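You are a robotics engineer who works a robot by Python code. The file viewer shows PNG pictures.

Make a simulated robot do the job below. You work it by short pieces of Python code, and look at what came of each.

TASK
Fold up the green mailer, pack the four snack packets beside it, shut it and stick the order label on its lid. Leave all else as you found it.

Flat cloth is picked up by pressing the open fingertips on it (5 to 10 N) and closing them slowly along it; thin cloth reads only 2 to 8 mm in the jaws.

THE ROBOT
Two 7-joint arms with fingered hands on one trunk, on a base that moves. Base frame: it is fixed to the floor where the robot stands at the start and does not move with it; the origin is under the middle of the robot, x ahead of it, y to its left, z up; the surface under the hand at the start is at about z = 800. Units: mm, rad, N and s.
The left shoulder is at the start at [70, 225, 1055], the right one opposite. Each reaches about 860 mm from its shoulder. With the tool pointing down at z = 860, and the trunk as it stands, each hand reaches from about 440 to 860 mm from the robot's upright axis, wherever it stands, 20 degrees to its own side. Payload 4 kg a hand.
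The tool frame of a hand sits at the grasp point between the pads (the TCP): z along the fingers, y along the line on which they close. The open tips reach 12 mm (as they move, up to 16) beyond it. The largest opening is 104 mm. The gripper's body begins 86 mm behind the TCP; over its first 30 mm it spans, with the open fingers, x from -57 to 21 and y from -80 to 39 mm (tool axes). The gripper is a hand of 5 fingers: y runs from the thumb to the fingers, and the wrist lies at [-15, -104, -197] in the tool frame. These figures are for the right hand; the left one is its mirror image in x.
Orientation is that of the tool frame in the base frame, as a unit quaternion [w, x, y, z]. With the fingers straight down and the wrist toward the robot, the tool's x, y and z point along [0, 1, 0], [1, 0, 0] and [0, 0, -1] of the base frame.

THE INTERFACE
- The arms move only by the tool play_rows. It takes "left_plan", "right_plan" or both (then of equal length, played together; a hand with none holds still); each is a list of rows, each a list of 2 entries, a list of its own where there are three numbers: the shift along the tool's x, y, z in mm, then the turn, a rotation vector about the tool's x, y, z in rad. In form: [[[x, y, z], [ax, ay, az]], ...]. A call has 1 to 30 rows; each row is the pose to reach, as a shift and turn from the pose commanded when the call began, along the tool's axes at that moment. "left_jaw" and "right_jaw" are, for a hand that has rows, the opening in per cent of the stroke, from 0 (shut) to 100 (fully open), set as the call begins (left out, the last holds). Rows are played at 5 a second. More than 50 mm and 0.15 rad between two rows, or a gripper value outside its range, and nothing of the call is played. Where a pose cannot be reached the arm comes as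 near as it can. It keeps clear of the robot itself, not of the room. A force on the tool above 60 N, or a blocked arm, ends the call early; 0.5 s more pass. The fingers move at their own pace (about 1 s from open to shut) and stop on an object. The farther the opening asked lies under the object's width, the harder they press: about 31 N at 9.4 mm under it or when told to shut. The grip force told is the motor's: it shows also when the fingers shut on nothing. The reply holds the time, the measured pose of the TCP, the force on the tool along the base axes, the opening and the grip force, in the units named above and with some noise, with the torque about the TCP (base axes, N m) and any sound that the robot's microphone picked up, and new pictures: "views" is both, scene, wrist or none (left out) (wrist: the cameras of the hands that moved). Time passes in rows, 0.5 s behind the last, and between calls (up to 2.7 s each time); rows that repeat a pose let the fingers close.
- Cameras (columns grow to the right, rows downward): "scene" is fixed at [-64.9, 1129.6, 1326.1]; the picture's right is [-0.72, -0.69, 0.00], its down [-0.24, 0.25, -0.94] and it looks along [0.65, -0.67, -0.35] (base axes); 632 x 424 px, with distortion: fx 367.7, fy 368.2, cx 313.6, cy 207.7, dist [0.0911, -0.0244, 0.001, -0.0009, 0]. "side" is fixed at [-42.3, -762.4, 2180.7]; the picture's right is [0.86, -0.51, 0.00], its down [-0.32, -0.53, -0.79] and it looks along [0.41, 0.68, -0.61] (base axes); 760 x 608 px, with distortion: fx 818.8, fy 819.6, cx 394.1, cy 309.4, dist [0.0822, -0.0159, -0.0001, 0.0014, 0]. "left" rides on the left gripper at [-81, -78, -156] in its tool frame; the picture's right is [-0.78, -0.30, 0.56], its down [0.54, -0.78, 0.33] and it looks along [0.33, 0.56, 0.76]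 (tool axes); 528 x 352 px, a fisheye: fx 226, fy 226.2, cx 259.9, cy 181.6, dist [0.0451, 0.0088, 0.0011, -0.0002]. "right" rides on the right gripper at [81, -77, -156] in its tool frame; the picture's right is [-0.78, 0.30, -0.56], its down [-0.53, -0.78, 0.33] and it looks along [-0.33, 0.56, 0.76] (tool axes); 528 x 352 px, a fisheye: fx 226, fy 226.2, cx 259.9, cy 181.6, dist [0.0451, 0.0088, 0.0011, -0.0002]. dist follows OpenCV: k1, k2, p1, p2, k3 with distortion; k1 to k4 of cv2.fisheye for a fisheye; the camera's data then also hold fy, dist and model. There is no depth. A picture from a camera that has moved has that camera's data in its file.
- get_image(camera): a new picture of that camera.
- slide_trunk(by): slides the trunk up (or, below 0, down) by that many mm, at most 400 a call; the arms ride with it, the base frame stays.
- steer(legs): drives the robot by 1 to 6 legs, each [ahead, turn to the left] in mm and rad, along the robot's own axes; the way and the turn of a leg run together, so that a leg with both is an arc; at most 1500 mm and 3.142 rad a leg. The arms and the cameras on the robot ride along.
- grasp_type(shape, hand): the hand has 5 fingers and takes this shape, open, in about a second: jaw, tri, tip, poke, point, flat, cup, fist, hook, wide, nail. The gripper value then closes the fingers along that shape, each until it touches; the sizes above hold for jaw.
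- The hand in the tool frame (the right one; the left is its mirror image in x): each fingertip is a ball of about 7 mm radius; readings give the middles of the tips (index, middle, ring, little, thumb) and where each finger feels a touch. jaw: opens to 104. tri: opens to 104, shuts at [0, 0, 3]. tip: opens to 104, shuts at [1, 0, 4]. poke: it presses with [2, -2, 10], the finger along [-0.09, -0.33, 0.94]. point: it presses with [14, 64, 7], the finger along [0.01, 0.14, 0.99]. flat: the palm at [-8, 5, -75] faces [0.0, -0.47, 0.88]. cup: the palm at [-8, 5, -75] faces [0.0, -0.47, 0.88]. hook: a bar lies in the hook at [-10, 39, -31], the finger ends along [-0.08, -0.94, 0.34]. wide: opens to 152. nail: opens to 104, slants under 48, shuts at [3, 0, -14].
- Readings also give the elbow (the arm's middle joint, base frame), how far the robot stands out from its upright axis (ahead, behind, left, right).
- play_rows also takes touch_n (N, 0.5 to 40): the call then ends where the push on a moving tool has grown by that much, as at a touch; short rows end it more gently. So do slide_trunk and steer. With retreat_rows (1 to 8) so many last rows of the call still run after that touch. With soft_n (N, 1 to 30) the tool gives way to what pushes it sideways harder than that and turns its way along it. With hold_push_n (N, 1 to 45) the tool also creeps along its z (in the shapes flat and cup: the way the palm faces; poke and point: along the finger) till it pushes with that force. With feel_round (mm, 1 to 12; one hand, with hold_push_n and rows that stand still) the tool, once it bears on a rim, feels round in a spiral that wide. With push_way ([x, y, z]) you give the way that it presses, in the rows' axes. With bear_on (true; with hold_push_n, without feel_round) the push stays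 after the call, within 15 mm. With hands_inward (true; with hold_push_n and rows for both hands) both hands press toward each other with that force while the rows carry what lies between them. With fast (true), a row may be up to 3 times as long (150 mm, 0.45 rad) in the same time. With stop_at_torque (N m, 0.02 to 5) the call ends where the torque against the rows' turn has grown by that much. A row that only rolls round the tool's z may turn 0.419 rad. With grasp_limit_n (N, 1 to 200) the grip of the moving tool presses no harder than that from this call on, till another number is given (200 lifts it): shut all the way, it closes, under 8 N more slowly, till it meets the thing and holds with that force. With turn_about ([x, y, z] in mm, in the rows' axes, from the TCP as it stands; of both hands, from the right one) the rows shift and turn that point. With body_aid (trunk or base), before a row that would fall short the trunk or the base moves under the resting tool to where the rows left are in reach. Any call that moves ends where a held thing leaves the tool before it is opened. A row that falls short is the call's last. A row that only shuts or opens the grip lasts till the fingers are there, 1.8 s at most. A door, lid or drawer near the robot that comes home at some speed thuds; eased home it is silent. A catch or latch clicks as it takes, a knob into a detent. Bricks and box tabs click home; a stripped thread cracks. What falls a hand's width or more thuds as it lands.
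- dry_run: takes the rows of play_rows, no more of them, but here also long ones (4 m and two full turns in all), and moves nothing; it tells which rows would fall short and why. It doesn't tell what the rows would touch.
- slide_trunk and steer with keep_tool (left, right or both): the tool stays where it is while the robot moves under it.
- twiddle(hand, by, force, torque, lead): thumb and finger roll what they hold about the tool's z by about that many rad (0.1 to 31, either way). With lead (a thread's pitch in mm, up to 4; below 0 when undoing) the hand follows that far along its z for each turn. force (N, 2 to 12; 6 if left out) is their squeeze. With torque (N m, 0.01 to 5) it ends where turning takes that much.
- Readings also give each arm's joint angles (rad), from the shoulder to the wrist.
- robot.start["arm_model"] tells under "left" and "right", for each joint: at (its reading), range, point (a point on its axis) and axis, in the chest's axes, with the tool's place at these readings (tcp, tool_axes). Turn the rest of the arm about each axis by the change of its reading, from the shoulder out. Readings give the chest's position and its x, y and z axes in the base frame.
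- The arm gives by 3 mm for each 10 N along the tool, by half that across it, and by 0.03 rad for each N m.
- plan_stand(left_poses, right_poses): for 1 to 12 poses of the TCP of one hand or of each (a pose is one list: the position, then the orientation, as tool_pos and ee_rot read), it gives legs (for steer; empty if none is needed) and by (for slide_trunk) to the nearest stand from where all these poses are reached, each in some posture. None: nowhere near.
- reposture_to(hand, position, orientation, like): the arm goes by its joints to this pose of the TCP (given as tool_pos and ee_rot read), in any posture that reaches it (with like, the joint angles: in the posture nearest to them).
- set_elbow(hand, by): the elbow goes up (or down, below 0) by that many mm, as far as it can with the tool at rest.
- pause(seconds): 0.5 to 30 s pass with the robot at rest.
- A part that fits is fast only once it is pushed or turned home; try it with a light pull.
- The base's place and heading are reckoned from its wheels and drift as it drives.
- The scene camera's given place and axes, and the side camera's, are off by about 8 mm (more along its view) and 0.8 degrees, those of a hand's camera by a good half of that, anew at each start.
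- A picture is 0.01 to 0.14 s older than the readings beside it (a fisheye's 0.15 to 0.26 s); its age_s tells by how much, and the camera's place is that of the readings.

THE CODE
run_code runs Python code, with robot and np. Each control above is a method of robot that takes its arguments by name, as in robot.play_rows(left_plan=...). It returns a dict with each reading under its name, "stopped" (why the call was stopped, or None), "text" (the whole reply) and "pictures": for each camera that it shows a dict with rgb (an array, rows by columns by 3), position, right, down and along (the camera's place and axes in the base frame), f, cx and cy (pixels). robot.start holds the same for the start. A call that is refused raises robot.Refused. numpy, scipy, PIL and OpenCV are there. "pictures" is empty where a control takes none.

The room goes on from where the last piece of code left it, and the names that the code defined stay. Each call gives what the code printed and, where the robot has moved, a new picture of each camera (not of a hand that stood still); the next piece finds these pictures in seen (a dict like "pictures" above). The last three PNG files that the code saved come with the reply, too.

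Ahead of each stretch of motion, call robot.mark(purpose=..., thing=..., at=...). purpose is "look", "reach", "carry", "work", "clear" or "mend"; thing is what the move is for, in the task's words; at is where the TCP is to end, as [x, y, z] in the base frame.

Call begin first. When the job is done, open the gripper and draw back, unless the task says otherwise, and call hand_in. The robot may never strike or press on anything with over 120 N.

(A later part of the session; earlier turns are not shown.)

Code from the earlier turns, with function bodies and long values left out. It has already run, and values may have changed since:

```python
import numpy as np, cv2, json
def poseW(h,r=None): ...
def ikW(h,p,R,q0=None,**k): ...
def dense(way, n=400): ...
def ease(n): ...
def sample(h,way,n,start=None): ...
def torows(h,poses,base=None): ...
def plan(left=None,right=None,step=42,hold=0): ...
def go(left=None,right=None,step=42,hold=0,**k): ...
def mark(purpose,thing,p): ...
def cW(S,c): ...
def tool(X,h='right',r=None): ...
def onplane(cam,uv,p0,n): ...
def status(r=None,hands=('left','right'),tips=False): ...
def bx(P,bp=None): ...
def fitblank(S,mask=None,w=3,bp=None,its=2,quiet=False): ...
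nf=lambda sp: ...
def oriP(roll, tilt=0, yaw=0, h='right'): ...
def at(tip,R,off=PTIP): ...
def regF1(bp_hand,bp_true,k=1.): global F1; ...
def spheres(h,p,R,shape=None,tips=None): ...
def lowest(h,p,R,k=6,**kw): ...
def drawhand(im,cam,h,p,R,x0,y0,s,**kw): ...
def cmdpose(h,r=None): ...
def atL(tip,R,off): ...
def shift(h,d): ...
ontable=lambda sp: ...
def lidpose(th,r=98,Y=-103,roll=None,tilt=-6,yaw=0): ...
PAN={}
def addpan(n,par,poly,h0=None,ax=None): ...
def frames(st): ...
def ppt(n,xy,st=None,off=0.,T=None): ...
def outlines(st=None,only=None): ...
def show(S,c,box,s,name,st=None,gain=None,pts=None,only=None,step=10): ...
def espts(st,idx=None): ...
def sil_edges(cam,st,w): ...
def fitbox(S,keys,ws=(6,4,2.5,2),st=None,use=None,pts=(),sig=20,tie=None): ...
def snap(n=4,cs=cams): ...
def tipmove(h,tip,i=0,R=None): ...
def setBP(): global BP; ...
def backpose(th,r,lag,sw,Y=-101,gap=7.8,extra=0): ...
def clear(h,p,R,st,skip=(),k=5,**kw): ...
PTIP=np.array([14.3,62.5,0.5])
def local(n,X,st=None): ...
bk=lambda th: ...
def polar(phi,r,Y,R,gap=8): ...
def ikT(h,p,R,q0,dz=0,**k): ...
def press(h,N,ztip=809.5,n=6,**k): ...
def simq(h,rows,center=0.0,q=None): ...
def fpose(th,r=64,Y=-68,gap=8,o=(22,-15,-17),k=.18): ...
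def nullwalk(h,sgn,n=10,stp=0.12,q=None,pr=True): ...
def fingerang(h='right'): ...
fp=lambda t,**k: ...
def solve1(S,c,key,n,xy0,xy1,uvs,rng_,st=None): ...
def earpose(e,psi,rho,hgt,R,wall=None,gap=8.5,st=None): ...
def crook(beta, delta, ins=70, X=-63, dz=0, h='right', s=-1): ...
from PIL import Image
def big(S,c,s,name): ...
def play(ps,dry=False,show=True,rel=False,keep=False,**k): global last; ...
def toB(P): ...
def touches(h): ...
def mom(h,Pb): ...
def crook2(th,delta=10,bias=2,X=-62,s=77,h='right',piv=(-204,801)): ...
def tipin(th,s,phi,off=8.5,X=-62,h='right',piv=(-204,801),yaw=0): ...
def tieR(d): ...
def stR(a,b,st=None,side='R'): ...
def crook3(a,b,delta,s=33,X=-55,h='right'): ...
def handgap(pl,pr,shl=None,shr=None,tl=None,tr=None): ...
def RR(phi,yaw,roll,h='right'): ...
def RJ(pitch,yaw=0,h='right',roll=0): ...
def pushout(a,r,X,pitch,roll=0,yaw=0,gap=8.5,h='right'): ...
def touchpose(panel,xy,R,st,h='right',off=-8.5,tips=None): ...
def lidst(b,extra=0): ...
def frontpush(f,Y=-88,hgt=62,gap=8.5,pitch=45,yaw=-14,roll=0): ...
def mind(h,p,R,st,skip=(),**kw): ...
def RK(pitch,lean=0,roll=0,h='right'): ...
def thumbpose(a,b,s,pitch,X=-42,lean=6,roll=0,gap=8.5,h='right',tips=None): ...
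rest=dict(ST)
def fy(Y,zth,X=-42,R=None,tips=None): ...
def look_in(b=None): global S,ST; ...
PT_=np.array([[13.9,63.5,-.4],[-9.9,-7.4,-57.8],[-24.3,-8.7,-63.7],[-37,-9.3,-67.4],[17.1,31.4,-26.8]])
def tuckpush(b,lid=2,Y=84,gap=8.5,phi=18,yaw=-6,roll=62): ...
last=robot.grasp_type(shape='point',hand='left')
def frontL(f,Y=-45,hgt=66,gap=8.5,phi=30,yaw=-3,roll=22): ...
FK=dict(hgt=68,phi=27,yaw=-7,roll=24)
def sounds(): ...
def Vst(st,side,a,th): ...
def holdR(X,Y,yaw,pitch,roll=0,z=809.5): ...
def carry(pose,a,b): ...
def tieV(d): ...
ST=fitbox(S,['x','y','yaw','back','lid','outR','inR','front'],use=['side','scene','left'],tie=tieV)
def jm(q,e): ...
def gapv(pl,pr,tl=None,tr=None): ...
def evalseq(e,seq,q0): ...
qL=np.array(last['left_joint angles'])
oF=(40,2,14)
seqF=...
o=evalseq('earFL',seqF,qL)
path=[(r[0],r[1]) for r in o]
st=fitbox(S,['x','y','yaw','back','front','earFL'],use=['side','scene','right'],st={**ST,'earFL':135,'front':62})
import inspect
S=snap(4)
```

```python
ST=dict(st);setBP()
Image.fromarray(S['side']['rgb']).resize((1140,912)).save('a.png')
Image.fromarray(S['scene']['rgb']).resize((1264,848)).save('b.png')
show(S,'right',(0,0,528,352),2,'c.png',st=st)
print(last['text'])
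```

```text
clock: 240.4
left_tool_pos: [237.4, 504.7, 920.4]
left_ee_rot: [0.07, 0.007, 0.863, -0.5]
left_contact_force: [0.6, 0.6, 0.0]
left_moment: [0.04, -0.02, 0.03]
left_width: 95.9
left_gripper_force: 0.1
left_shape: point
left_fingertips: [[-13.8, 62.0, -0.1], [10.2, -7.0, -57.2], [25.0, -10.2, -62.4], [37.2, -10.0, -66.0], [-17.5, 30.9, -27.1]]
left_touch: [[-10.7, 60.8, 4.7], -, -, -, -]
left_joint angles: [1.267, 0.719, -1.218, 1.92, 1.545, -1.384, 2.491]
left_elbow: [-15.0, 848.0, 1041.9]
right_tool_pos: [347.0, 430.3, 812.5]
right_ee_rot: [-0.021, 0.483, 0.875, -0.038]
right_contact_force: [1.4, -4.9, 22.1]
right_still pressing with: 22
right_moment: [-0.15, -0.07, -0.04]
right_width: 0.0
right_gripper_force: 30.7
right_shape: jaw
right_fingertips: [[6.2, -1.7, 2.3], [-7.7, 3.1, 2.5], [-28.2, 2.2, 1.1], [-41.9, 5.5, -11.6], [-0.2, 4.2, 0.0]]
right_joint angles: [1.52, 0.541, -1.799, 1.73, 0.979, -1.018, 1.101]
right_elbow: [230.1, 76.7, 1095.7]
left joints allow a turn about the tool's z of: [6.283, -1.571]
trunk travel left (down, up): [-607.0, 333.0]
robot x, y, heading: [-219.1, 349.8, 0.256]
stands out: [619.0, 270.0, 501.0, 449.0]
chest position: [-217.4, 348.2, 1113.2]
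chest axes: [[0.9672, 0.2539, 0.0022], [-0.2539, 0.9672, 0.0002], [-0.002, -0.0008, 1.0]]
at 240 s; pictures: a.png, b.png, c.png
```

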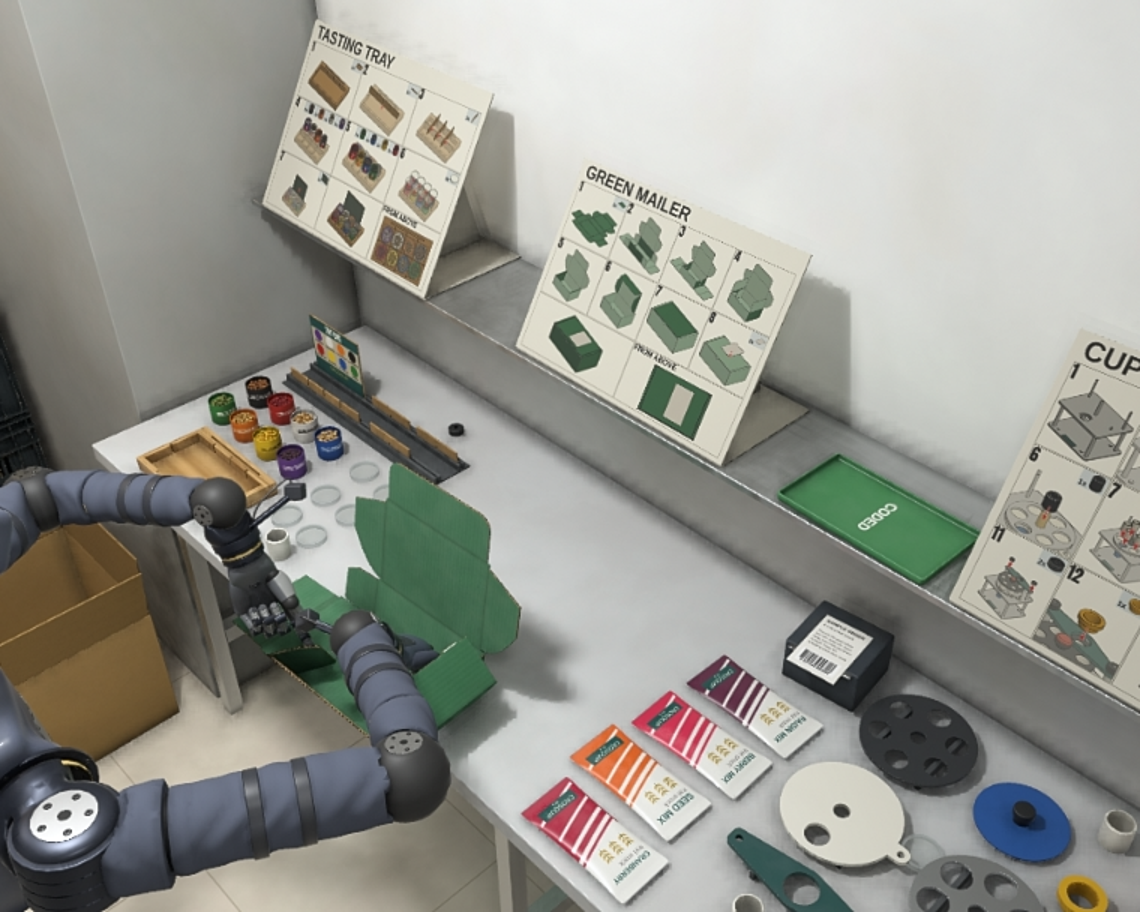

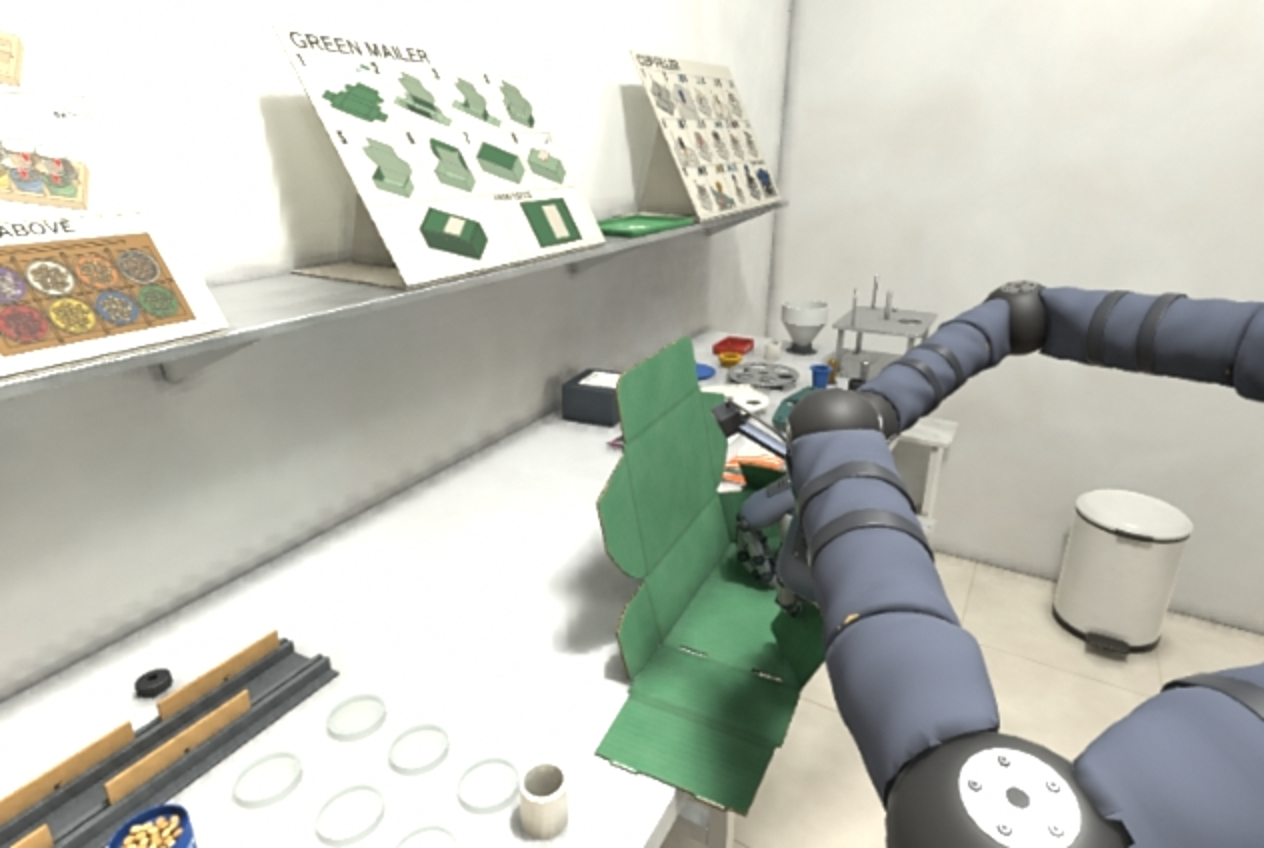

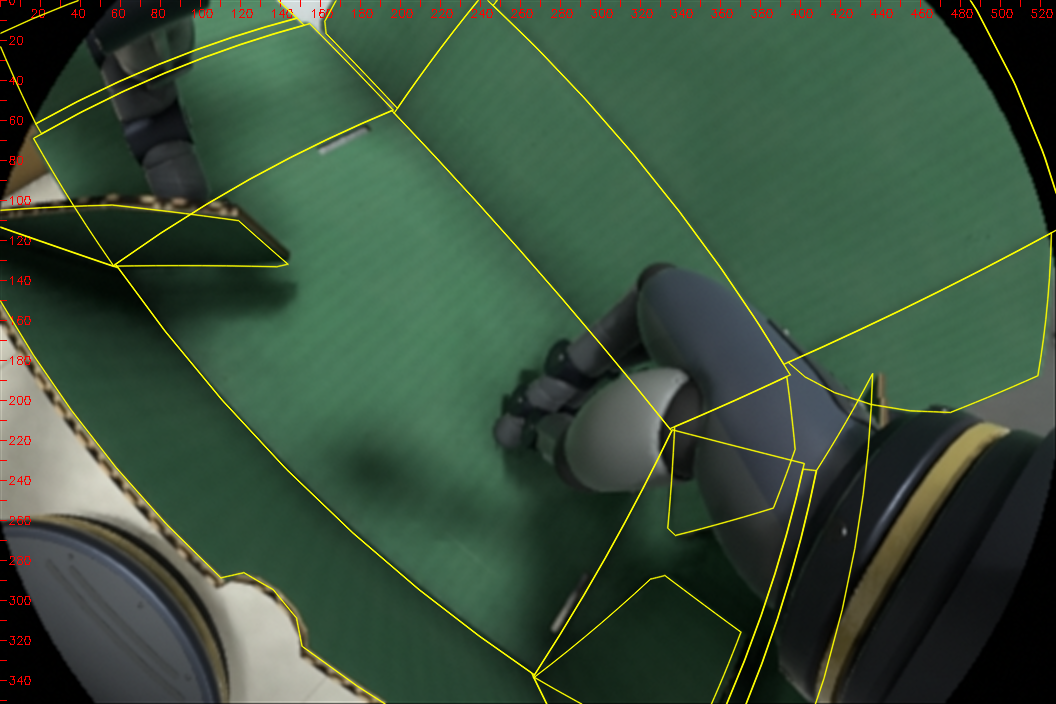

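```python
np.set_printoptions(suppress=True,precision=2,linewidth=200)
qL=np.array(last['left_joint angles'])
relF=[(110,68,57,50,9,(40,2,14)),(72,68,57,50,13,(40,2,14))]
o1=evalseq('earFL',relF,qL)
stA={**ST,'earFL':78,'front':68}
R_=RR(36,1,11,'left')
midp=[atL(bx([-20,205,872]),RR(38,1,12,'left'),PTIP),atL(bx([60,216,866]),RR(34,0,9,'left'),PTIP),atL(bx([112,208,858]),RR(32,0,8,'left'),PTIP)]
q=o1[-1][2]
for x in o1: print(toB(x[0]+x[1]@(PTIP*[-1,1,1])),x[2:])
for p,R in midp:
    q,e,_,_=ikW('left',p,R,q);n,P,r=spheres('left',p,R,tips=PT_);mug=(np.maximum(np.hypot(P[:,0]+116,P[:,1]-343)-22,P[:,2]-841)-r).min()
    print(toB(p+R@(PTIP*[-1,1,1])),q,jm(q,e),mind('left',p,R,stA,tips=PT_),mug)
STsave=dict(ST);ST=stA
seqB=[(0,75,58,46,18,(32,0,8)),(3,79,58,46,8.5,(33,0,8)),(25,87,58,47,8.5,(40,-3,12)),(50,89,57,48,8.5,(45,-5,15)),(90,85,57,49,8.5,(48,-8,20)),(115,73,57,50,8.5,(47,-8,20)),(135,58,57,50,8.5,(45,-8,20))]
o2=evalseq('earBL',seqB,q)
for x in o2: print(toB(x[0]+x[1]@(PTIP*[-1,1,1])),x[2],np.round(x[3],2),x[4],round(x[5]),round(x[6]))
ST=STsave
```

```text
[-43.71 107.64 868.64] (array([ 1.39,  0.78, -1.36,  1.87,  1.65, -1.3 ,  2.4 ]), 0.6043363639755194, (np.float64(24.195685290295255), 'thtip/earFL'), 73.24377375998286, np.float64(170.29420390588692))
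[-49.69 148.65 866.11] (array([ 1.41,  0.9 , -1.4 ,  1.91,  1.7 , -1.27,  2.31]), 0.6019193479429564, (np.float64(22.69129833470003), 'thtip/earFL'), 111.59388511416535, np.float64(147.17946271784717))
[-20. 205. 872.] [ 1.4   0.99 -1.38  1.78  1.8  -1.3   2.13] 0.7083405739815156 (np.float64(62.44522163786854), 'tip0/outL') 94.01399147448464
[ 60. 216. 866.] [ 1.38  0.83 -1.33  1.38  1.87 -1.36  1.93] 0.6514846530432026 (np.float64(36.149404996270206), 'tip0/earBL') 62.57007133999812
[112. 208. 858.] [ 1.37  0.66 -1.27  1.06  1.87 -1.42  1.79] 0.5901421481262165 (np.float64(16.952619394039566), 'tip0/earBL') 62.294106839231176
[106.79 176.6  840.65] [ 1.32  0.62 -1.26  1.1   1.82 -1.37  1.85] 0.64 (np.float64(15.625957865380276), 'thtip/earBL') 205 62
[ 91.63 176.98 844.99] [ 1.33  0.67 -1.27  1.2   1.81 -1.36  1.91] 0.65 (np.float64(14.42265728691773), 'thtip/earBL') 197 65
[ 63.17 174.78 848.7 ] [ 1.37  0.75 -1.35  1.48  1.68 -1.29  2.1 ] 0.72 (np.float64(16.079058063221396), 'thtip/earBL') 169 82
[ 40.14 161.78 849.58] [ 1.4   0.76 -1.41  1.65  1.56 -1.28  2.26] 0.73 (np.float64(16.07477476421509), 'thtip/earBL') 140 109
[ 24.99 127.14 854.79] [ 1.4   0.71 -1.41  1.79  1.38 -1.29  2.42] 0.58 (np.float64(10.771100842892185), 'f2/earFL') 91 154
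[ 39.28 102.28 865.04] [ 1.41  0.63 -1.4   1.71  1.4  -1.3   2.42] 0.58 (np.float64(21.30745383781549), 'f3/earFL') 78 168
[ 64.72  84.38 868.06] [ 1.41  0.57 -1.38  1.59  1.41 -1.28  2.36] 0.64 (np.float64(29.126110259993414), 'thtip/earBL') 80 169
at 240 s; pictures: none, as the robot has not moved
```

```python
way=[(x[0],x[1]) for x in o1]+midp+[(o2[0][0],o2[0][1])]
mark('reach','green mailer: left back ear',way[-1][0])
ps=plan(left=way,step=36)
print(len(ps['left']))
print(min((mind('left',p,R,stA,tips=PT_) for p,R in ps['left'][3:]),key=lambda a:a[0]))
play(ps,show=2)
S=snap(3)
st=fitbox(S,['x','y','yaw','front','back','earFL','earBL'],st={**stA})
show(S,'scene',(250,150,470,420),3,'b.png',st=st)
show(S,'left',(0,0,528,352),2,'c.png',st=st)
```

```text
11
(np.float64(4.705260620998115), 'f0/earBL')
t 243.2 stopped: None {'right_still pressing with': 22}
  left point p [-96.8 144.3 899.2] ypr [ 72.9 -68.4 -13.4] F [-0.5 -0.5 -0.6] w 95.9 g 0.2 q [ 1.27  0.61 -1.16  1.12  1.75 -1.41  1.88]
    tips [[-75.9, 165.0, 842.2], [-74.8, 179.1, 881.7]]
  right jaw p [-168.5  -57.4  812.5] ypr [18.8 -5.   0. ] F [ 0.9 -3.8 21.6] w 0.0 g 30.7 q [ 1.52  0.54 -1.8   1.73  0.98 -1.02  1.1 ]
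    tips [[-172.3, -52.1, 810.4], [-164.5, -56.2, 812.1]]
{'x': -168.9, 'y': -16.9, 'yaw': 3.6, 'front': 67.8, 'back': 74.9, 'earFL': 78.0, 'earBL': -0.9} med res 0.31
  edges {'base': 20, 'front': 75, 'back': 11, 'lid': 17, 'tuck': 69, 'flapL': 27, 'earFL': 10, 'earBL': 15, 'outL': 3, 'inL': 75, 'flapR': 74, 'earBR': 14, 'outR': 15, 'topR': 4, 'inR': 20, 'earFR': 5}
at 243 s; pictures: scene, left, side, b.png, c.png
```

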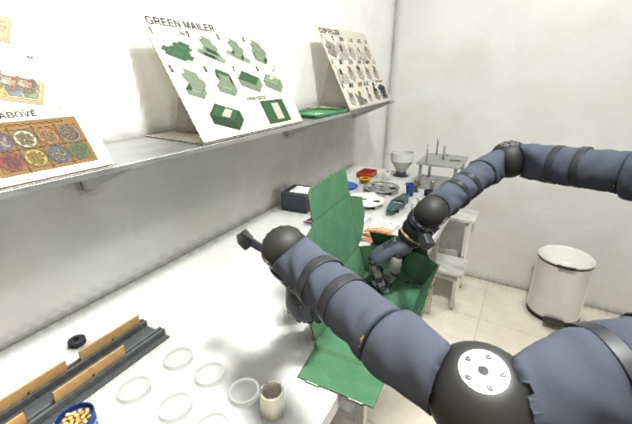

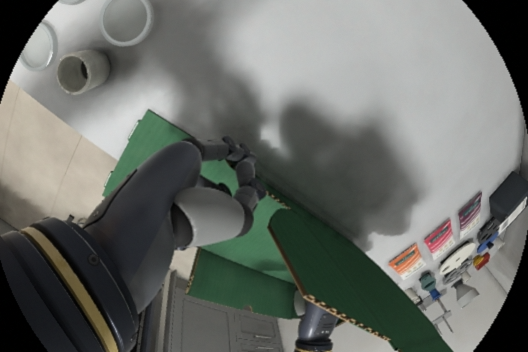

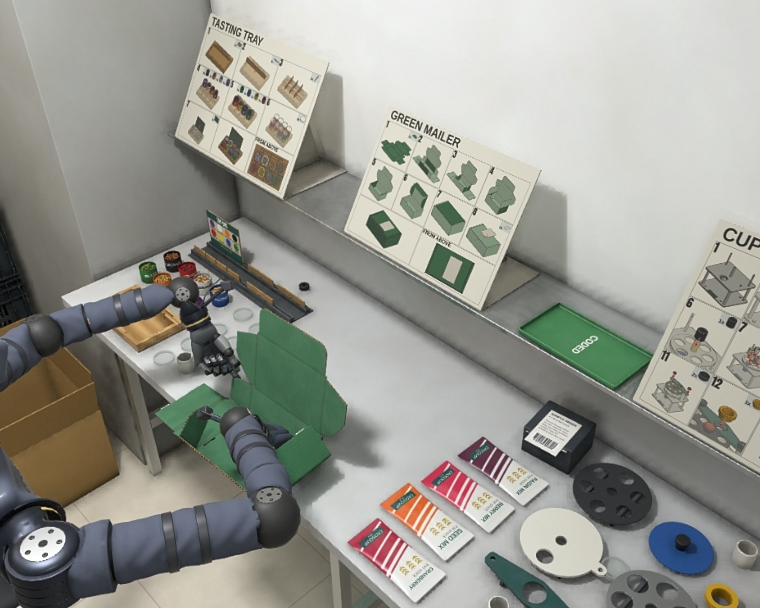

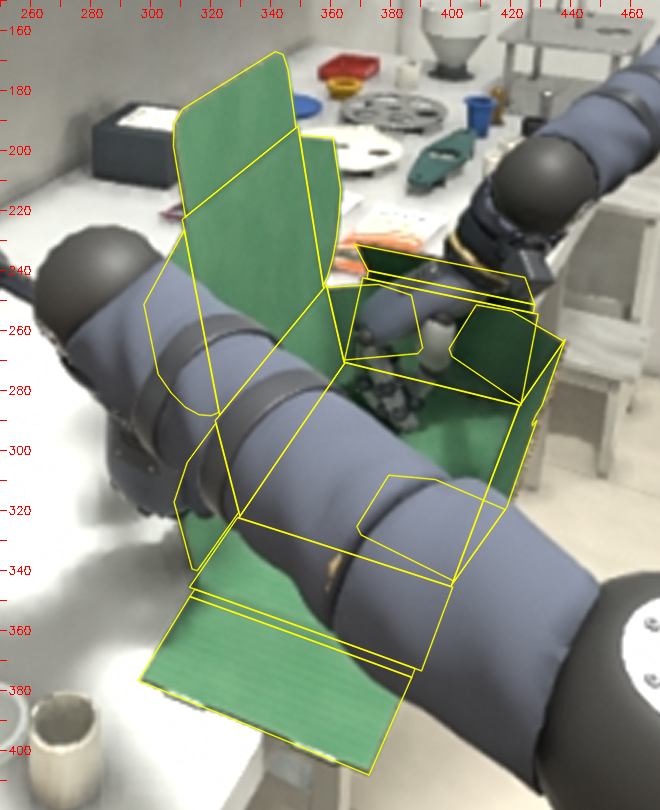

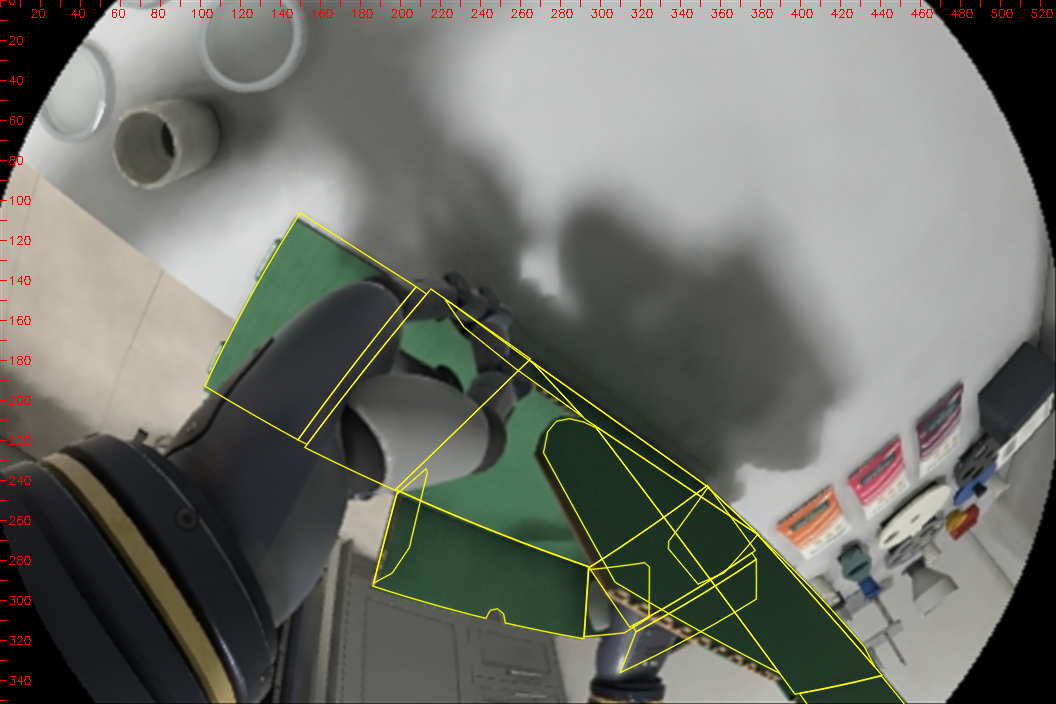

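```python
ST=dict(st);setBP()
o2=evalseq('earBL',seqB,np.array(last['left_joint angles']))
way=[(x[0],x[1]) for x in o2[1:]]
mark('work','green mailer: fold left back ear',way[-1][0])
ps=plan(left=way,step=17);print(len(ps['left']))
play(ps,show=2,rel=True)
print(touches('left'))
S=snap(3)
st=fitbox(S,['x','y','yaw','front','back','lid','earBL'],st={**ST,'back':62,'earBL':133},ws=(10,6,4,2.5,2))
show(S,'scene',(250,150,470,420),3,'b.png',st=st)
show(S,'right',(0,0,528,352),2,'c.png',st=st)
```

```text
14
t 246.4 stopped: None {'left_touch': [[-19.7, 66.6, 5.6], None, None, None, None], 'right_still pressing with': 22}
  left point p [-144.    41.4  911.8] ypr [ 61.3 -49.4 -25.9] F [-0.6  0.1  0.2] w 95.9 g 0.2 q [ 1.34  0.55 -1.28  1.58  1.35 -1.35  2.36]
    tips [[-112.0, 73.4, 870.0], [-119.3, 78.5, 909.1]]
  right jaw p [-168.6  -57.3  812.5] ypr [18.8 -5.   0. ] F [ 2.  -4.5 21.7] w 0.0 g 31.2 q [ 1.52  0.54 -1.8   1.73  0.98 -1.02  1.1 ]
    tips [[-172.4, -52.0, 810.4], [-164.6, -56.1, 812.1]]
{0: [70.2, 84.8, 863.5]}
{'x': -168.7, 'y': -16.5, 'yaw': 3.6, 'front': 66.2, 'back': 56.6, 'lid': 4.8, 'earBL': 133.0} med res 0.28
  edges {'base': 21, 'front': 46, 'back': 32, 'lid': 4, 'tuck': 68, 'flapL': 47, 'earFL': 4, 'earBL': 28, 'outL': 30, 'inL': 76, 'flapR': 34, 'earBR': 9, 'outR': 10, 'topR': 4, 'inR': 11, 'earFR': 3}
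at 246 s; pictures: scene, left, side, b.png, c.png
```

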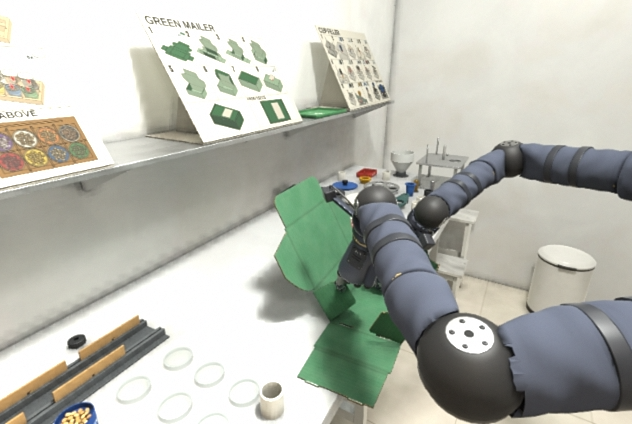

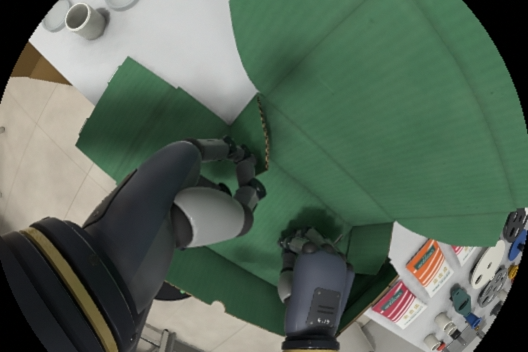

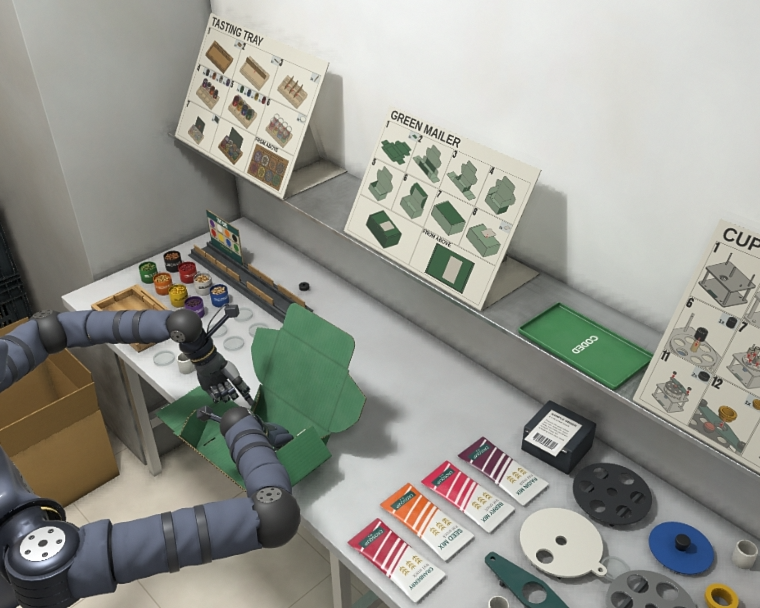

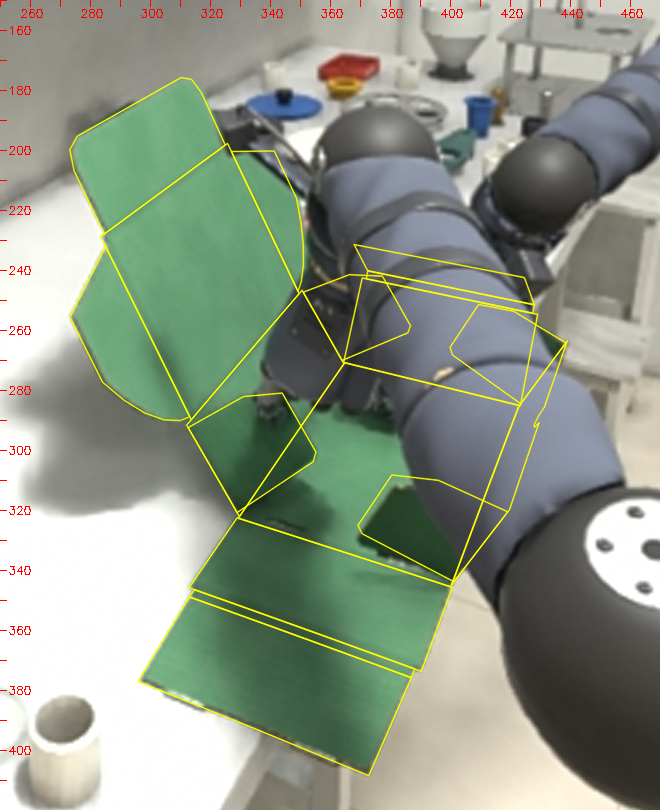

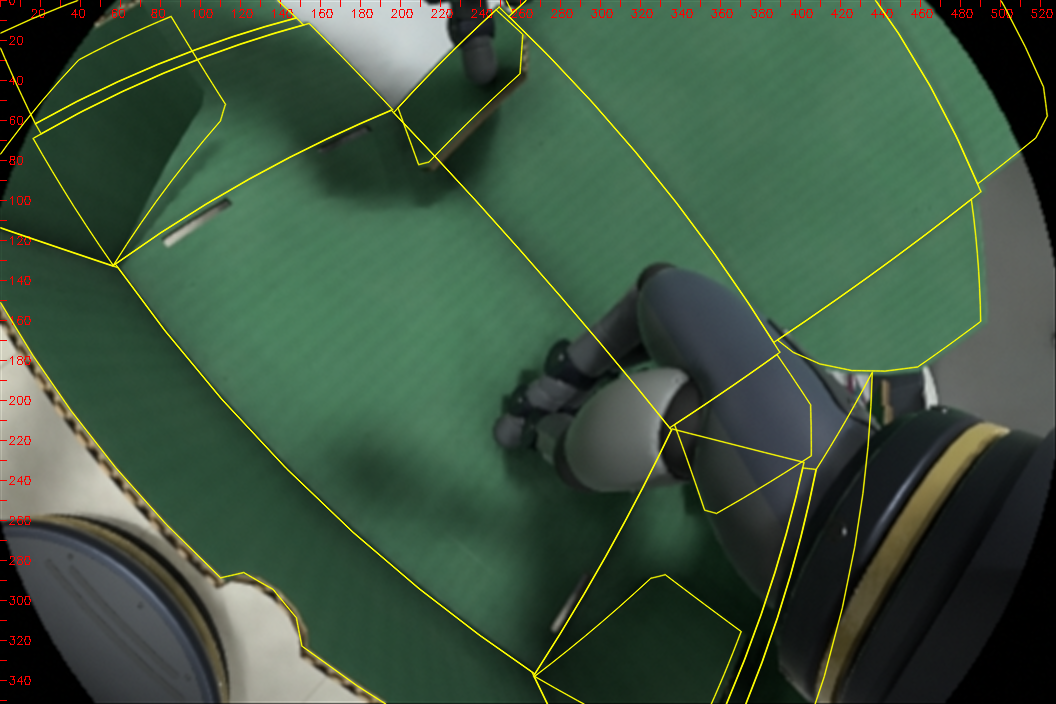

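```python
ST=dict(st);setBP()
def tabclear(h,p,R,**kw):
    n,P,r=spheres(h,p,R,**kw);dx=-197-P[:,0];dz=P[:,2]-800
    d=np.where((dx>0)&(dz>0),np.hypot(dx,dz),np.maximum(dx,dz))-r
    mug=(np.maximum(np.hypot(P[:,0]+116,P[:,1]-343)-22,P[:,2]-841)-r).min()
    return round(d.min()),round(mug)
stB={**ST,'earBL':78,'back':57,'front':66}
def liftpose(a,r,X,o,gap=8.5,st=None):
    s=stR(a,a,st or stB,'L')
    if a>85: s.update(earFL=min(135,80+(a-80)*1.3),earBL=min(135,80+(a-80)*1.3))
    return atL(ppt('outL',(X,120.5+r),s,off=-gap),RR(*o,'left'),PTIP),s
qL=np.array(last['left_joint angles'])
for o in [(10,-45,45),(10,-45,70),(5,-55,60),(15,-55,50),(15,-35,60),(20,-45,60),(10,-65,60),(10,-65,40),(20,-60,40),(0,-45,60)]:
    (p,R),s=liftpose(0,70,-62,o,gap=12)
    rows=sample('left',[(p,R)],8);q,e,pts=simq('left',rows)[-1]
    print(o,q,round(jm(q,e),2),clear('left',p,R,s,tips=PT_,k=3),tabclear('left',p,R,tips=PT_),'wrist',pts[-2].round(0))
```

```text
(10, -45, 45) [-0.11  0.86 -0.61  2.28 -0.19 -0.66  3.  ] -0.0 f0/topL 2 tip0/topL 2 f0/inL 2 (39, 182) wrist [-478.  233.  881.]
(10, -45, 70) [-0.19  0.8  -0.66  2.17 -0.75 -0.58  3.  ] -0.0 f0/topL 1 tip0/topL 1 f0/inL 1 (39, 182) wrist [-494.  224.  831.]
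(5, -55, 60) [-0.25  0.59 -0.58  2.2  -0.68 -0.69  3.  ] -0.0 f0/outL 3 tip0/outL 3 f0/topL 3 (39, 185) wrist [-497.  187.  842.]
(15, -55, 50) [-0.1   0.69 -0.72  2.26 -0.53 -0.91  3.  ] -0.0 f0/outL 1 tip0/outL 1 f0/topL 1 (39, 185) wrist [-491.  181.  867.]
(15, -35, 60) [ 0.04  1.06 -0.82  2.23 -0.38 -0.53  3.  ] -0.0 f0/inL -1 tip0/inL -1 f0/topL -1 (39, 178) wrist [-474.  260.  868.]
(20, -45, 60) [ 0.09  0.93 -0.94  2.26 -0.54 -0.85  3.  ] -0.0 f0/topL -1 tip0/topL -1 f0/inL -1 (39, 183) wrist [-488.  214.  863.]
(10, -65, 60) [-0.21  0.45 -0.68  2.16 -0.89 -0.91  3.  ] -0.0 f0/outL 2 tip0/outL 2 f0/topL 4 (39, 185) wrist [-497.  139.  837.]
(10, -65, 40) [-0.22  0.42 -0.56  2.27 -0.53 -0.92  3.  ] -0.0 f0/outL 3 tip0/outL 3 f0/topL 4 (39, 185) wrist [-488.  154.  876.]
(20, -60, 40) [-0.07  0.6  -0.73  2.28 -0.5  -1.06  3.  ] -0.0 f0/outL 0 tip0/outL 0 f0/topL 2 (39, 185) wrist [-486.  159.  882.]
(0, -45, 60) [-0.29  0.72 -0.48  2.19 -0.49 -0.42  3.  ] -0.0 f0/topL 4 tip0/topL 4 f0/inL 4 (39, 182) wrist [-490.  235.  838.]
at 246 s; pictures: none, as the robot has not moved
```

```python
out=[]
import itertools
for o in itertools.product((5,15,25),(-40,-25,-10,5),(10,35,60,85)):
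    for r_,X in ((70,-64),(150,-58)):
        (p,R),s=liftpose(0,r_,X,o,gap=9)
        n,P,rr=spheres('left',p,R,tips=PT_)
        c=mind('left',p,R,s,tips=PT_)
        if c[0]<-2.5: continue
        rows=sample('left',[(p,R)],5);q,e,pts=simq('left',rows)[-1]
        out.append((jm(q,e),o,r_,q,c,tabclear('left',p,R,tips=PT_),pts[-2].round(0)))
out.sort(key=lambda a:-a[0])
for x in out[:25]: print(round(x[0],2),x[1],x[2],x[3],round(x[4][0],1),x[4][1],x[5],x[6])
```

```text
0.7 (15, -10, 10) 150 [ 0.71  1.32 -1.04  1.82  2.15 -0.85  1.62] -0.9 tip0/inL (40, 92) [-330.  426.  963.]
0.69 (15, 5, 10) 150 [ 0.81  1.17 -1.03  1.58  2.17 -1.23  1.47] -1.0 tip0/inL (37, 89) [-271.  441.  966.]
0.6 (15, 5, 35) 150 [ 0.66  1.29 -1.01  1.7   2.26 -0.95  0.97] -1.0 tip0/inL (37, 102) [-319.  449.  942.]
0.59 (15, -10, 35) 150 [ 0.6   1.41 -1.09  1.92  2.24 -0.52  1.09] -1.0 tip0/inL (40, 117) [-376.  422.  936.]
0.52 (5, 5, 10) 150 [ 0.7   1.14 -0.96  1.46  2.34 -1.27  1.28] 0.9 tip0/inL (37, 61) [-273.  468.  930.]
0.49 (15, -25, 10) 150 [ 0.67  1.43 -1.13  2.03  1.94 -0.46  1.92] -1.4 f0/inL (40, 124) [-382.  396.  956.]
0.45 (5, -10, 10) 150 [ 0.55  1.3  -0.94  1.71  2.41 -0.89  1.36] 0.9 tip0/inL (40, 96) [-331.  453.  929.]
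0.45 (5, -25, 10) 70 [ 0.57  1.28 -1.08  2.06  1.87 -0.34  2.02] -2.0 f0/inL (41, 115) [-385.  342.  927.]
0.42 (5, -25, 10) 150 [ 0.44  1.41 -0.95  1.93  2.45 -0.48  1.44] 1.0 tip0/inL (40, 126) [-384.  423.  927.]
0.4 (15, -25, 35) 150 [ 0.72  1.46 -1.35  2.11  1.41 -0.12  1.99] -1.4 f0/inL (40, 126) [-424.  381.  926.]
0.4 (5, 5, 35) 150 [ 0.52  1.24 -0.91  1.58  2.46 -1.02  0.76] 0.8 tip0/inL (37, 94) [-320.  472.  905.]
0.39 (5, -40, 10) 150 [ 0.57  1.46 -1.2   2.12  1.76 -0.05  2.22] 0.3 f0/inL (40, 129) [-427.  380.  924.]
0.38 (5, -10, 85) 150 [ 1.19  1.26 -2.19  1.69  0.85  0.8   1.78] -0.0 tip0/inL (39, 117) [-418.  442.  806.]
0.37 (15, 5, 60) 150 [ 0.46  1.31 -0.94  1.7   2.5  -0.77  0.3 ] -1.3 tip0/inL (37, 105) [-351.  460.  901.]
0.36 (5, -25, 60) 150 [-0.27  1.24 -0.42  2.    0.21  0.15  2.64] 0.5 tip0/inL (39, 125) [-453.  391.  855.]
0.31 (5, -25, 85) 150 [-0.41  0.84 -0.13  1.87 -0.5   0.34  2.69] 0.0 tip0/inL (39, 125) [-462.  391.  802.]
0.31 (15, -10, 85) 150 [-0.24  1.11 -0.28  1.8   2.55 -0.51 -0.3 ] -1.9 tip0/inL (39, 118) [-418.  437.  841.]
0.29 (5, -25, 35) 70 [ 0.41  1.27 -1.06  2.15  0.67 -0.13  2.71] -1.9 f0/inL (41, 166) [-426.  322.  900.]
0.27 (5, -10, 35) 150 [ 0.36  1.37 -0.9   1.82  2.59 -0.6   0.75] 0.8 tip0/inL (40, 117) [-377.  444.  903.]
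0.22 (5, -25, 35) 150 [ 0.07  1.4  -0.7   2.02  2.64 -0.2   0.76] 0.9 tip0/inL (40, 126) [-425.  402.  899.]
0.21 (5, 5, 60) 150 [ 0.3   1.22 -0.78  1.57  2.65 -0.9   0.15] 0.5 tip0/inL (37, 105) [-352.  476.  862.]
0.18 (15, 5, 85) 150 [ 0.22  1.21 -0.73  1.58  2.68 -0.82 -0.35] -1.8 tip0/inL (36, 105) [-362.  474.  850.]
0.18 (15, -10, 60) 150 [ 0.27  1.4  -0.89  1.92  2.68 -0.34  0.17] -1.4 tip0/inL (39, 118) [-407.  425.  893.]
0.16 (5, 5, 85) 150 [ 0.11  1.06 -0.55  1.45  2.7  -0.99 -0.38] -0.0 tip0/inL (36, 105) [-363.  481.  809.]
0.15 (15, -25, 85) 150 [-0.43  0.95 -0.15  1.96 -0.73  0.2   2.85] -1.9 f0/inL (39, 125) [-462.  387.  829.]
at 246 s; pictures: none, as the robot has not moved
```

```python
print(FK, rest)
def flappush(b,xy,o,gap=8.5,st=None):
    s={**(st or stB),'back':b}
    return atL(ppt('flapL',xy,s,off=-gap),RR(*o,'left'),PTIP),s
out=[]
for xy in ((195,147),(228,167)):
  for o in itertools.product((0,15,30),(-40,-25,-10,5),(20,45,70,90)):
    res=[];q=qL
    for b in (57,75,92):
        (p,R),s=flappush(b,xy,o)
        c=mind('left',p,R,s,skip=[('tip0','flapL')],tips=PT_)
        if c[0]<0: break
        q,e,_,pts=ikW('left',p,R,q);res.append((jm(q,e),c,q,np.linalg.norm(pts[-2]-pts[0])))
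    if len(res)==3: out.append((min(r[0] for r in res),xy,o,res))
out.sort(key=lambda a:-a[0])
for x in out[:20]: print(round(x[0],2),x[1],x[2],[(round(r[1][0]),r[1][1]) for r in x[3]],x[3][0][2],x[3][2][2])
```

```text
{'hgt': 68, 'phi': 27, 'yaw': -7, 'roll': 24} {'front': 65, 'back': np.float64(76.53914011518081), 'lid': np.float64(2.4992774630717087), 'tuck': np.float64(3.8872961925102705), 'flapL': np.float64(0.3168481434423793), 'earFL': np.float64(-0.00010189644568505156), 'earBL': np.float64(-1.29140323768966), 'outL': np.float64(0.5073351467443457), 'topL': 0.0, 'inL': 0.0, 'flapR': np.float64(2.1405391378793452), 'earFR': 78, 'earBR': np.float64(80.29803716908967), 'outR': np.float64(52.6158648443171), 'topR': np.float64(13.098192281622229), 'inR': np.float64(13.098192281622229), 'x': np.float64(-172.35061401235177), 'y': np.float64(2.9110630238159354), 'z': np.float64(801.3393043903347), 'yaw': np.float64(1.7028099964546526), 'pitch': np.float64(-0.0019085913655103597), 'roll': np.float64(-0.1496788699764937)}
0.85 (228, 167) (15, 5, 90) [(2, 'f0/flapL'), (4, 'f0/flapL'), (5, 'f0/flapL')] [ 0.87  0.56 -0.51  1.02  1.91 -1.16  0.18] [ 0.58  0.67 -0.29  1.53  1.79 -1.14  0.45]
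0.83 (228, 167) (15, 5, 70) [(3, 'f0/flapL'), (4, 'f0/flapL'), (5, 'f0/flapL')] [ 0.97  0.62 -0.66  1.08  1.87 -1.17  0.63] [ 0.72  0.79 -0.48  1.57  1.79 -1.14  0.89]
0.82 (195, 147) (0, 5, 70) [(3, 'f0/flapL'), (4, 'f0/flapL'), (4, 'f0/flapL')] [ 0.76  0.49 -0.41  1.03  1.94 -1.18  0.48] [ 0.52  0.54 -0.23  1.44  1.82 -1.18  0.7 ]
0.8 (228, 167) (0, -10, 90) [(1, 'f0/flapL'), (1, 'f0/flapL'), (1, 'f0/flapL')] [ 0.56  0.48 -0.29  1.28  1.89 -0.82  0.26] [ 0.29  0.5  -0.09  1.72  1.67 -0.85  0.53]
0.79 (195, 147) (0, 5, 90) [(3, 'f0/flapL'), (4, 'f0/flapL'), (4, 'f0/flapL')] [ 0.7   0.39 -0.26  0.94  1.96 -1.21  0.01] [ 0.45  0.42 -0.1   1.37  1.84 -1.19  0.24]
0.79 (228, 167) (0, -10, 45) [(1, 'f0/flapL'), (1, 'f0/flapL'), (0, 'f0/flapL')] [ 0.84  0.67 -0.6   1.29  1.85 -0.98  1.27] [ 0.58  0.79 -0.39  1.73  1.72 -0.97  1.53]
0.77 (228, 167) (0, 5, 70) [(5, 'f0/flapL'), (5, 'f0/flapL'), (5, 'f0/flapL')] [ 0.84  0.5  -0.41  0.96  1.95 -1.24  0.49] [ 0.54  0.6  -0.2   1.49  1.85 -1.21  0.76]
0.76 (228, 167) (0, 5, 90) [(5, 'f0/flapL'), (5, 'f0/flapL'), (5, 'f0/flapL')] [ 0.79  0.41 -0.26  0.87  1.96 -1.25  0.04] [ 0.47  0.47 -0.08  1.43  1.86 -1.21  0.32]
0.74 (228, 167) (0, -10, 70) [(1, 'f0/flapL'), (1, 'f0/flapL'), (1, 'f0/flapL')] [ 0.66  0.62 -0.48  1.35  1.86 -0.81  0.77] [ 0.38  0.68 -0.25  1.77  1.65 -0.83  1.05]
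0.69 (228, 167) (15, 5, 45) [(2, 'f0/flapL'), (4, 'f0/flapL'), (5, 'f0/flapL')] [ 1.15  0.6  -0.83  0.98  1.87 -1.32  1.08] [ 0.98  0.83 -0.74  1.5   1.87 -1.24  1.34]
0.64 (228, 167) (0, 5, 45) [(5, 'f0/flapL'), (5, 'f0/flapL'), (4, 'f0/flapL')] [ 1.01  0.53 -0.59  0.87  1.95 -1.36  0.94] [ 0.74  0.71 -0.42  1.43  1.92 -1.29  1.22]
0.46 (228, 167) (15, 5, 20) [(2, 'f0/flapL'), (3, 'f0/flapL'), (4, 'f0/flapL')] [ 1.36  0.45 -0.96  0.64  1.9  -1.55  1.37] [ 1.23  0.77 -0.97  1.3   2.   -1.41  1.68]
0.4 (228, 167) (0, 5, 20) [(4, 'f0/flapL'), (4, 'f0/flapL'), (4, 'f0/flapL')] [ 1.27  0.41 -0.73  0.48  1.95 -1.61  1.21] [ 0.99  0.72 -0.66  1.24  2.05 -1.44  1.56]
at 246 s; pictures: none, as the robot has not moved
```

```python
print('right hand vs box, back 92, front 92:',clear('right',*poseW('right'),{**stB,'back':92,'front':92},skip=('tip0','tip1','tip2','thtip')))
def chk(h,rows,sts,tips=None,skip=(),other=None):
    qs=simq(h,rows)
    for i,((p,R),(q,e,pts)) in enumerate(zip(rows,qs)):
        s=sts(i) if callable(sts) else sts
        c=mind(h,p,R,s,skip=skip,tips=tips)
        o=other or poseW('right' if h=='left' else 'left')
        g=gapv((p,R),o,tl=tips) if h=='left' else gapv(o,(p,R),tr=tips)
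        t=np.array(tips if tips is not None else last[h+'_fingertips'])[0]*([-1,1,1] if h=='left' and tips is not None else 1)
        print(i,toB(p+R@t).round(0),'jm %.2f'%jm(q,e),'%s %.0f'%(c[1],c[0]),'hands %.0f'%g,tabclear(h,p,R,tips=tips))
    print(q)
relB=evalseq('earBL',[(112,60,57,50,9,(46,-8,20)),(74,58,57,50,14,(44,-6,20))],qL)
oo=dict(hgt=66,phi=36,yaw=0,roll=18)
wayB=[(x[0],x[1]) for x in relB]+[atL(bx([-30,172,880]),RR(40,-3,19,'left'),PTIP),atL(bx([-110,150,872]),RR(37,0,18,'left'),PTIP),atL(bx([-130,112,862]),RR(36,0,18,'left'),PTIP),frontL(66,Y=84,gap=13,**oo)]
psB=plan(left=wayB,step=40)
chk('left',psB['left'],stB,tips=PT_)
for f in (66,80,93):
    p,R=frontL(f,Y=84,**oo);print(f,clear('left',p,R,{**stB,'front':f},tips=PT_),gapv((p,R),poseW('right'),tl=PT_))
```

```text
right hand vs box, back 92, front 92: wrist/inR 9 tip3/base 14 palm/inR 15 f0/base 16 f2/base 16
0 [ 54. 105. 872.] jm 0.64 f0/earBL 0 hands 90 (65, 158)
1 [ 58. 135. 871.] jm 0.65 tip0/earBL -3 hands 121 (64, 132)
2 [ 44. 161. 872.] jm 0.66 tip0/earBL 19 hands 138 (65, 107)
3 [  7. 169. 877.] jm 0.66 tip0/earBL 38 hands 134 (70, 114)
4 [-31. 173. 879.] jm 0.56 tip0/earFL 32 hands 132 (74, 133)
5 [-69. 168. 877.] jm 0.43 tip0/earFL 33 hands 127 (86, 161)
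6 [-106.  154.  872.] jm 0.32 tip0/earFL 26 hands 120 (106, 186)
7 [-128.  124.  864.] jm 0.25 tip0/front 13 hands 104 (118, 209)
8 [-125.   97.  858.] jm 0.28 f0/front 7 hands 85 (111, 205)
9 [-116.   85.  856.] jm 0.32 f0/front -2 hands 72 (101, 203)
[ 1.17  0.85 -1.23  2.2   1.43 -1.24  2.59]
66 f0/front -5 tip0/front -5 f0/earFL 1 tip0/earFL 8 thtip/front 18 69.0566363790421
80 f0/front -3 tip0/front -3 f0/earFL 4 tip0/earFL 9 thtip/front 20 60.920168527172024
93 f0/front -0 tip0/front -0 f0/earFL 6 tip0/earFL 10 thtip/front 23 56.18895668329216
at 246 s; pictures: none, as the robot has not moved
```

```python
oo=dict(hgt=66,phi=33,yaw=-5,roll=18)
wayB=[(x[0],x[1]) for x in relB]+[atL(bx([-30,172,880]),RR(39,-5,19,'left'),PTIP),atL(bx([-108,150,872]),RR(35,-5,18,'left'),PTIP),atL(bx([-132,116,862]),RR(33,-5,18,'left'),PTIP),frontL(66,Y=88,gap=16,**oo)]
psB=plan(left=wayB,step=40)
print([round(jm(q,e),2) for q,e,_ in simq('left',psB['left'])])
mark('reach','green mailer: front wall',wayB[-1][0])
play(psB,rel=True)
w=[frontL(78,Y=88,**oo),frontL(91,Y=88,**oo)]
mark('work','green mailer: push front wall upright',w[-1][0])
go(left=w,step=11,rel=True,show=2)
print(touches('left'))
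S=snap(3)
st=fitbox(S,['x','y','yaw','front','back','lid','earBL','earFL','outR','inR'],st={**stB,'front':90},ws=(10,6,4,2.5,2),tie=tieV)
show(S,'scene',(250,150,470,420),3,'b.png',st=st)
show(S,'right',(0,0,528,352),2,'c.png',st=st)
```

```text
[0.64, 0.65, 0.67, 0.67, 0.53, 0.39, 0.27, 0.18, 0.2, 0.23]
t 248.8 stopped: None {'right_still pressing with': 22}
  left point p [-320.7   42.8  904.7] ypr [ 52.4 -61.6 -34.9] F [ 1.   0.4 -0.1] w 95.9 g 0.1 q [ 1.14  0.91 -1.24  2.26  1.33 -1.15  2.67]
    tips [[-288.4, 65.4, 853.9], [-295.3, 77.6, 892.9]]
t 250.3 stopped: None {'left_touch': [[-21.6, 60.4, -16.8], None, None, None, None], 'right_still pressing with': 22}
  left point p [-293.    42.7  920.8] ypr [ 52.5 -61.7 -34.9] F [-0.   1.2 -0.8] w 0.0 g 0.1 q [ 1.2   0.87 -1.24  2.17  1.4  -1.17  2.62]
    tips [[-262.0, 63.9, 869.7], [-267.6, 77.5, 908.9]]
  right jaw p [-168.7  -57.1  812.5] ypr [18.8 -5.   0. ] F [ 0.6 -3.9 22.5] w 0.0 g 30.5 q [ 1.52  0.54 -1.8   1.73  0.98 -1.02  1.1 ]
    tips [[-172.4, -51.9, 810.4], [-164.6, -56.0, 812.1]]
{0: [-80.1, 100.5, 880.0]}
{'x': -169.0, 'y': -16.5, 'yaw': 3.5, 'front': 86.7, 'back': 57.4, 'lid': 3.7, 'earBL': 66.2, 'earFL': 78.0, 'outR': 53.6, 'inR': 68.2} med res 0.21
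  edges {'base': 66, 'front': 82, 'back': 12, 'lid': 7, 'tuck': 69, 'flapL': 46, 'earBL': 22, 'outL': 24, 'inL': 60, 'flapR': 68, 'earBR': 15, 'outR': 9, 'topR': 5, 'inR': 27, 'earFL': 8, 'earFR': 4}
at 250 s; pictures: scene, left, side, b.png, c.png
```

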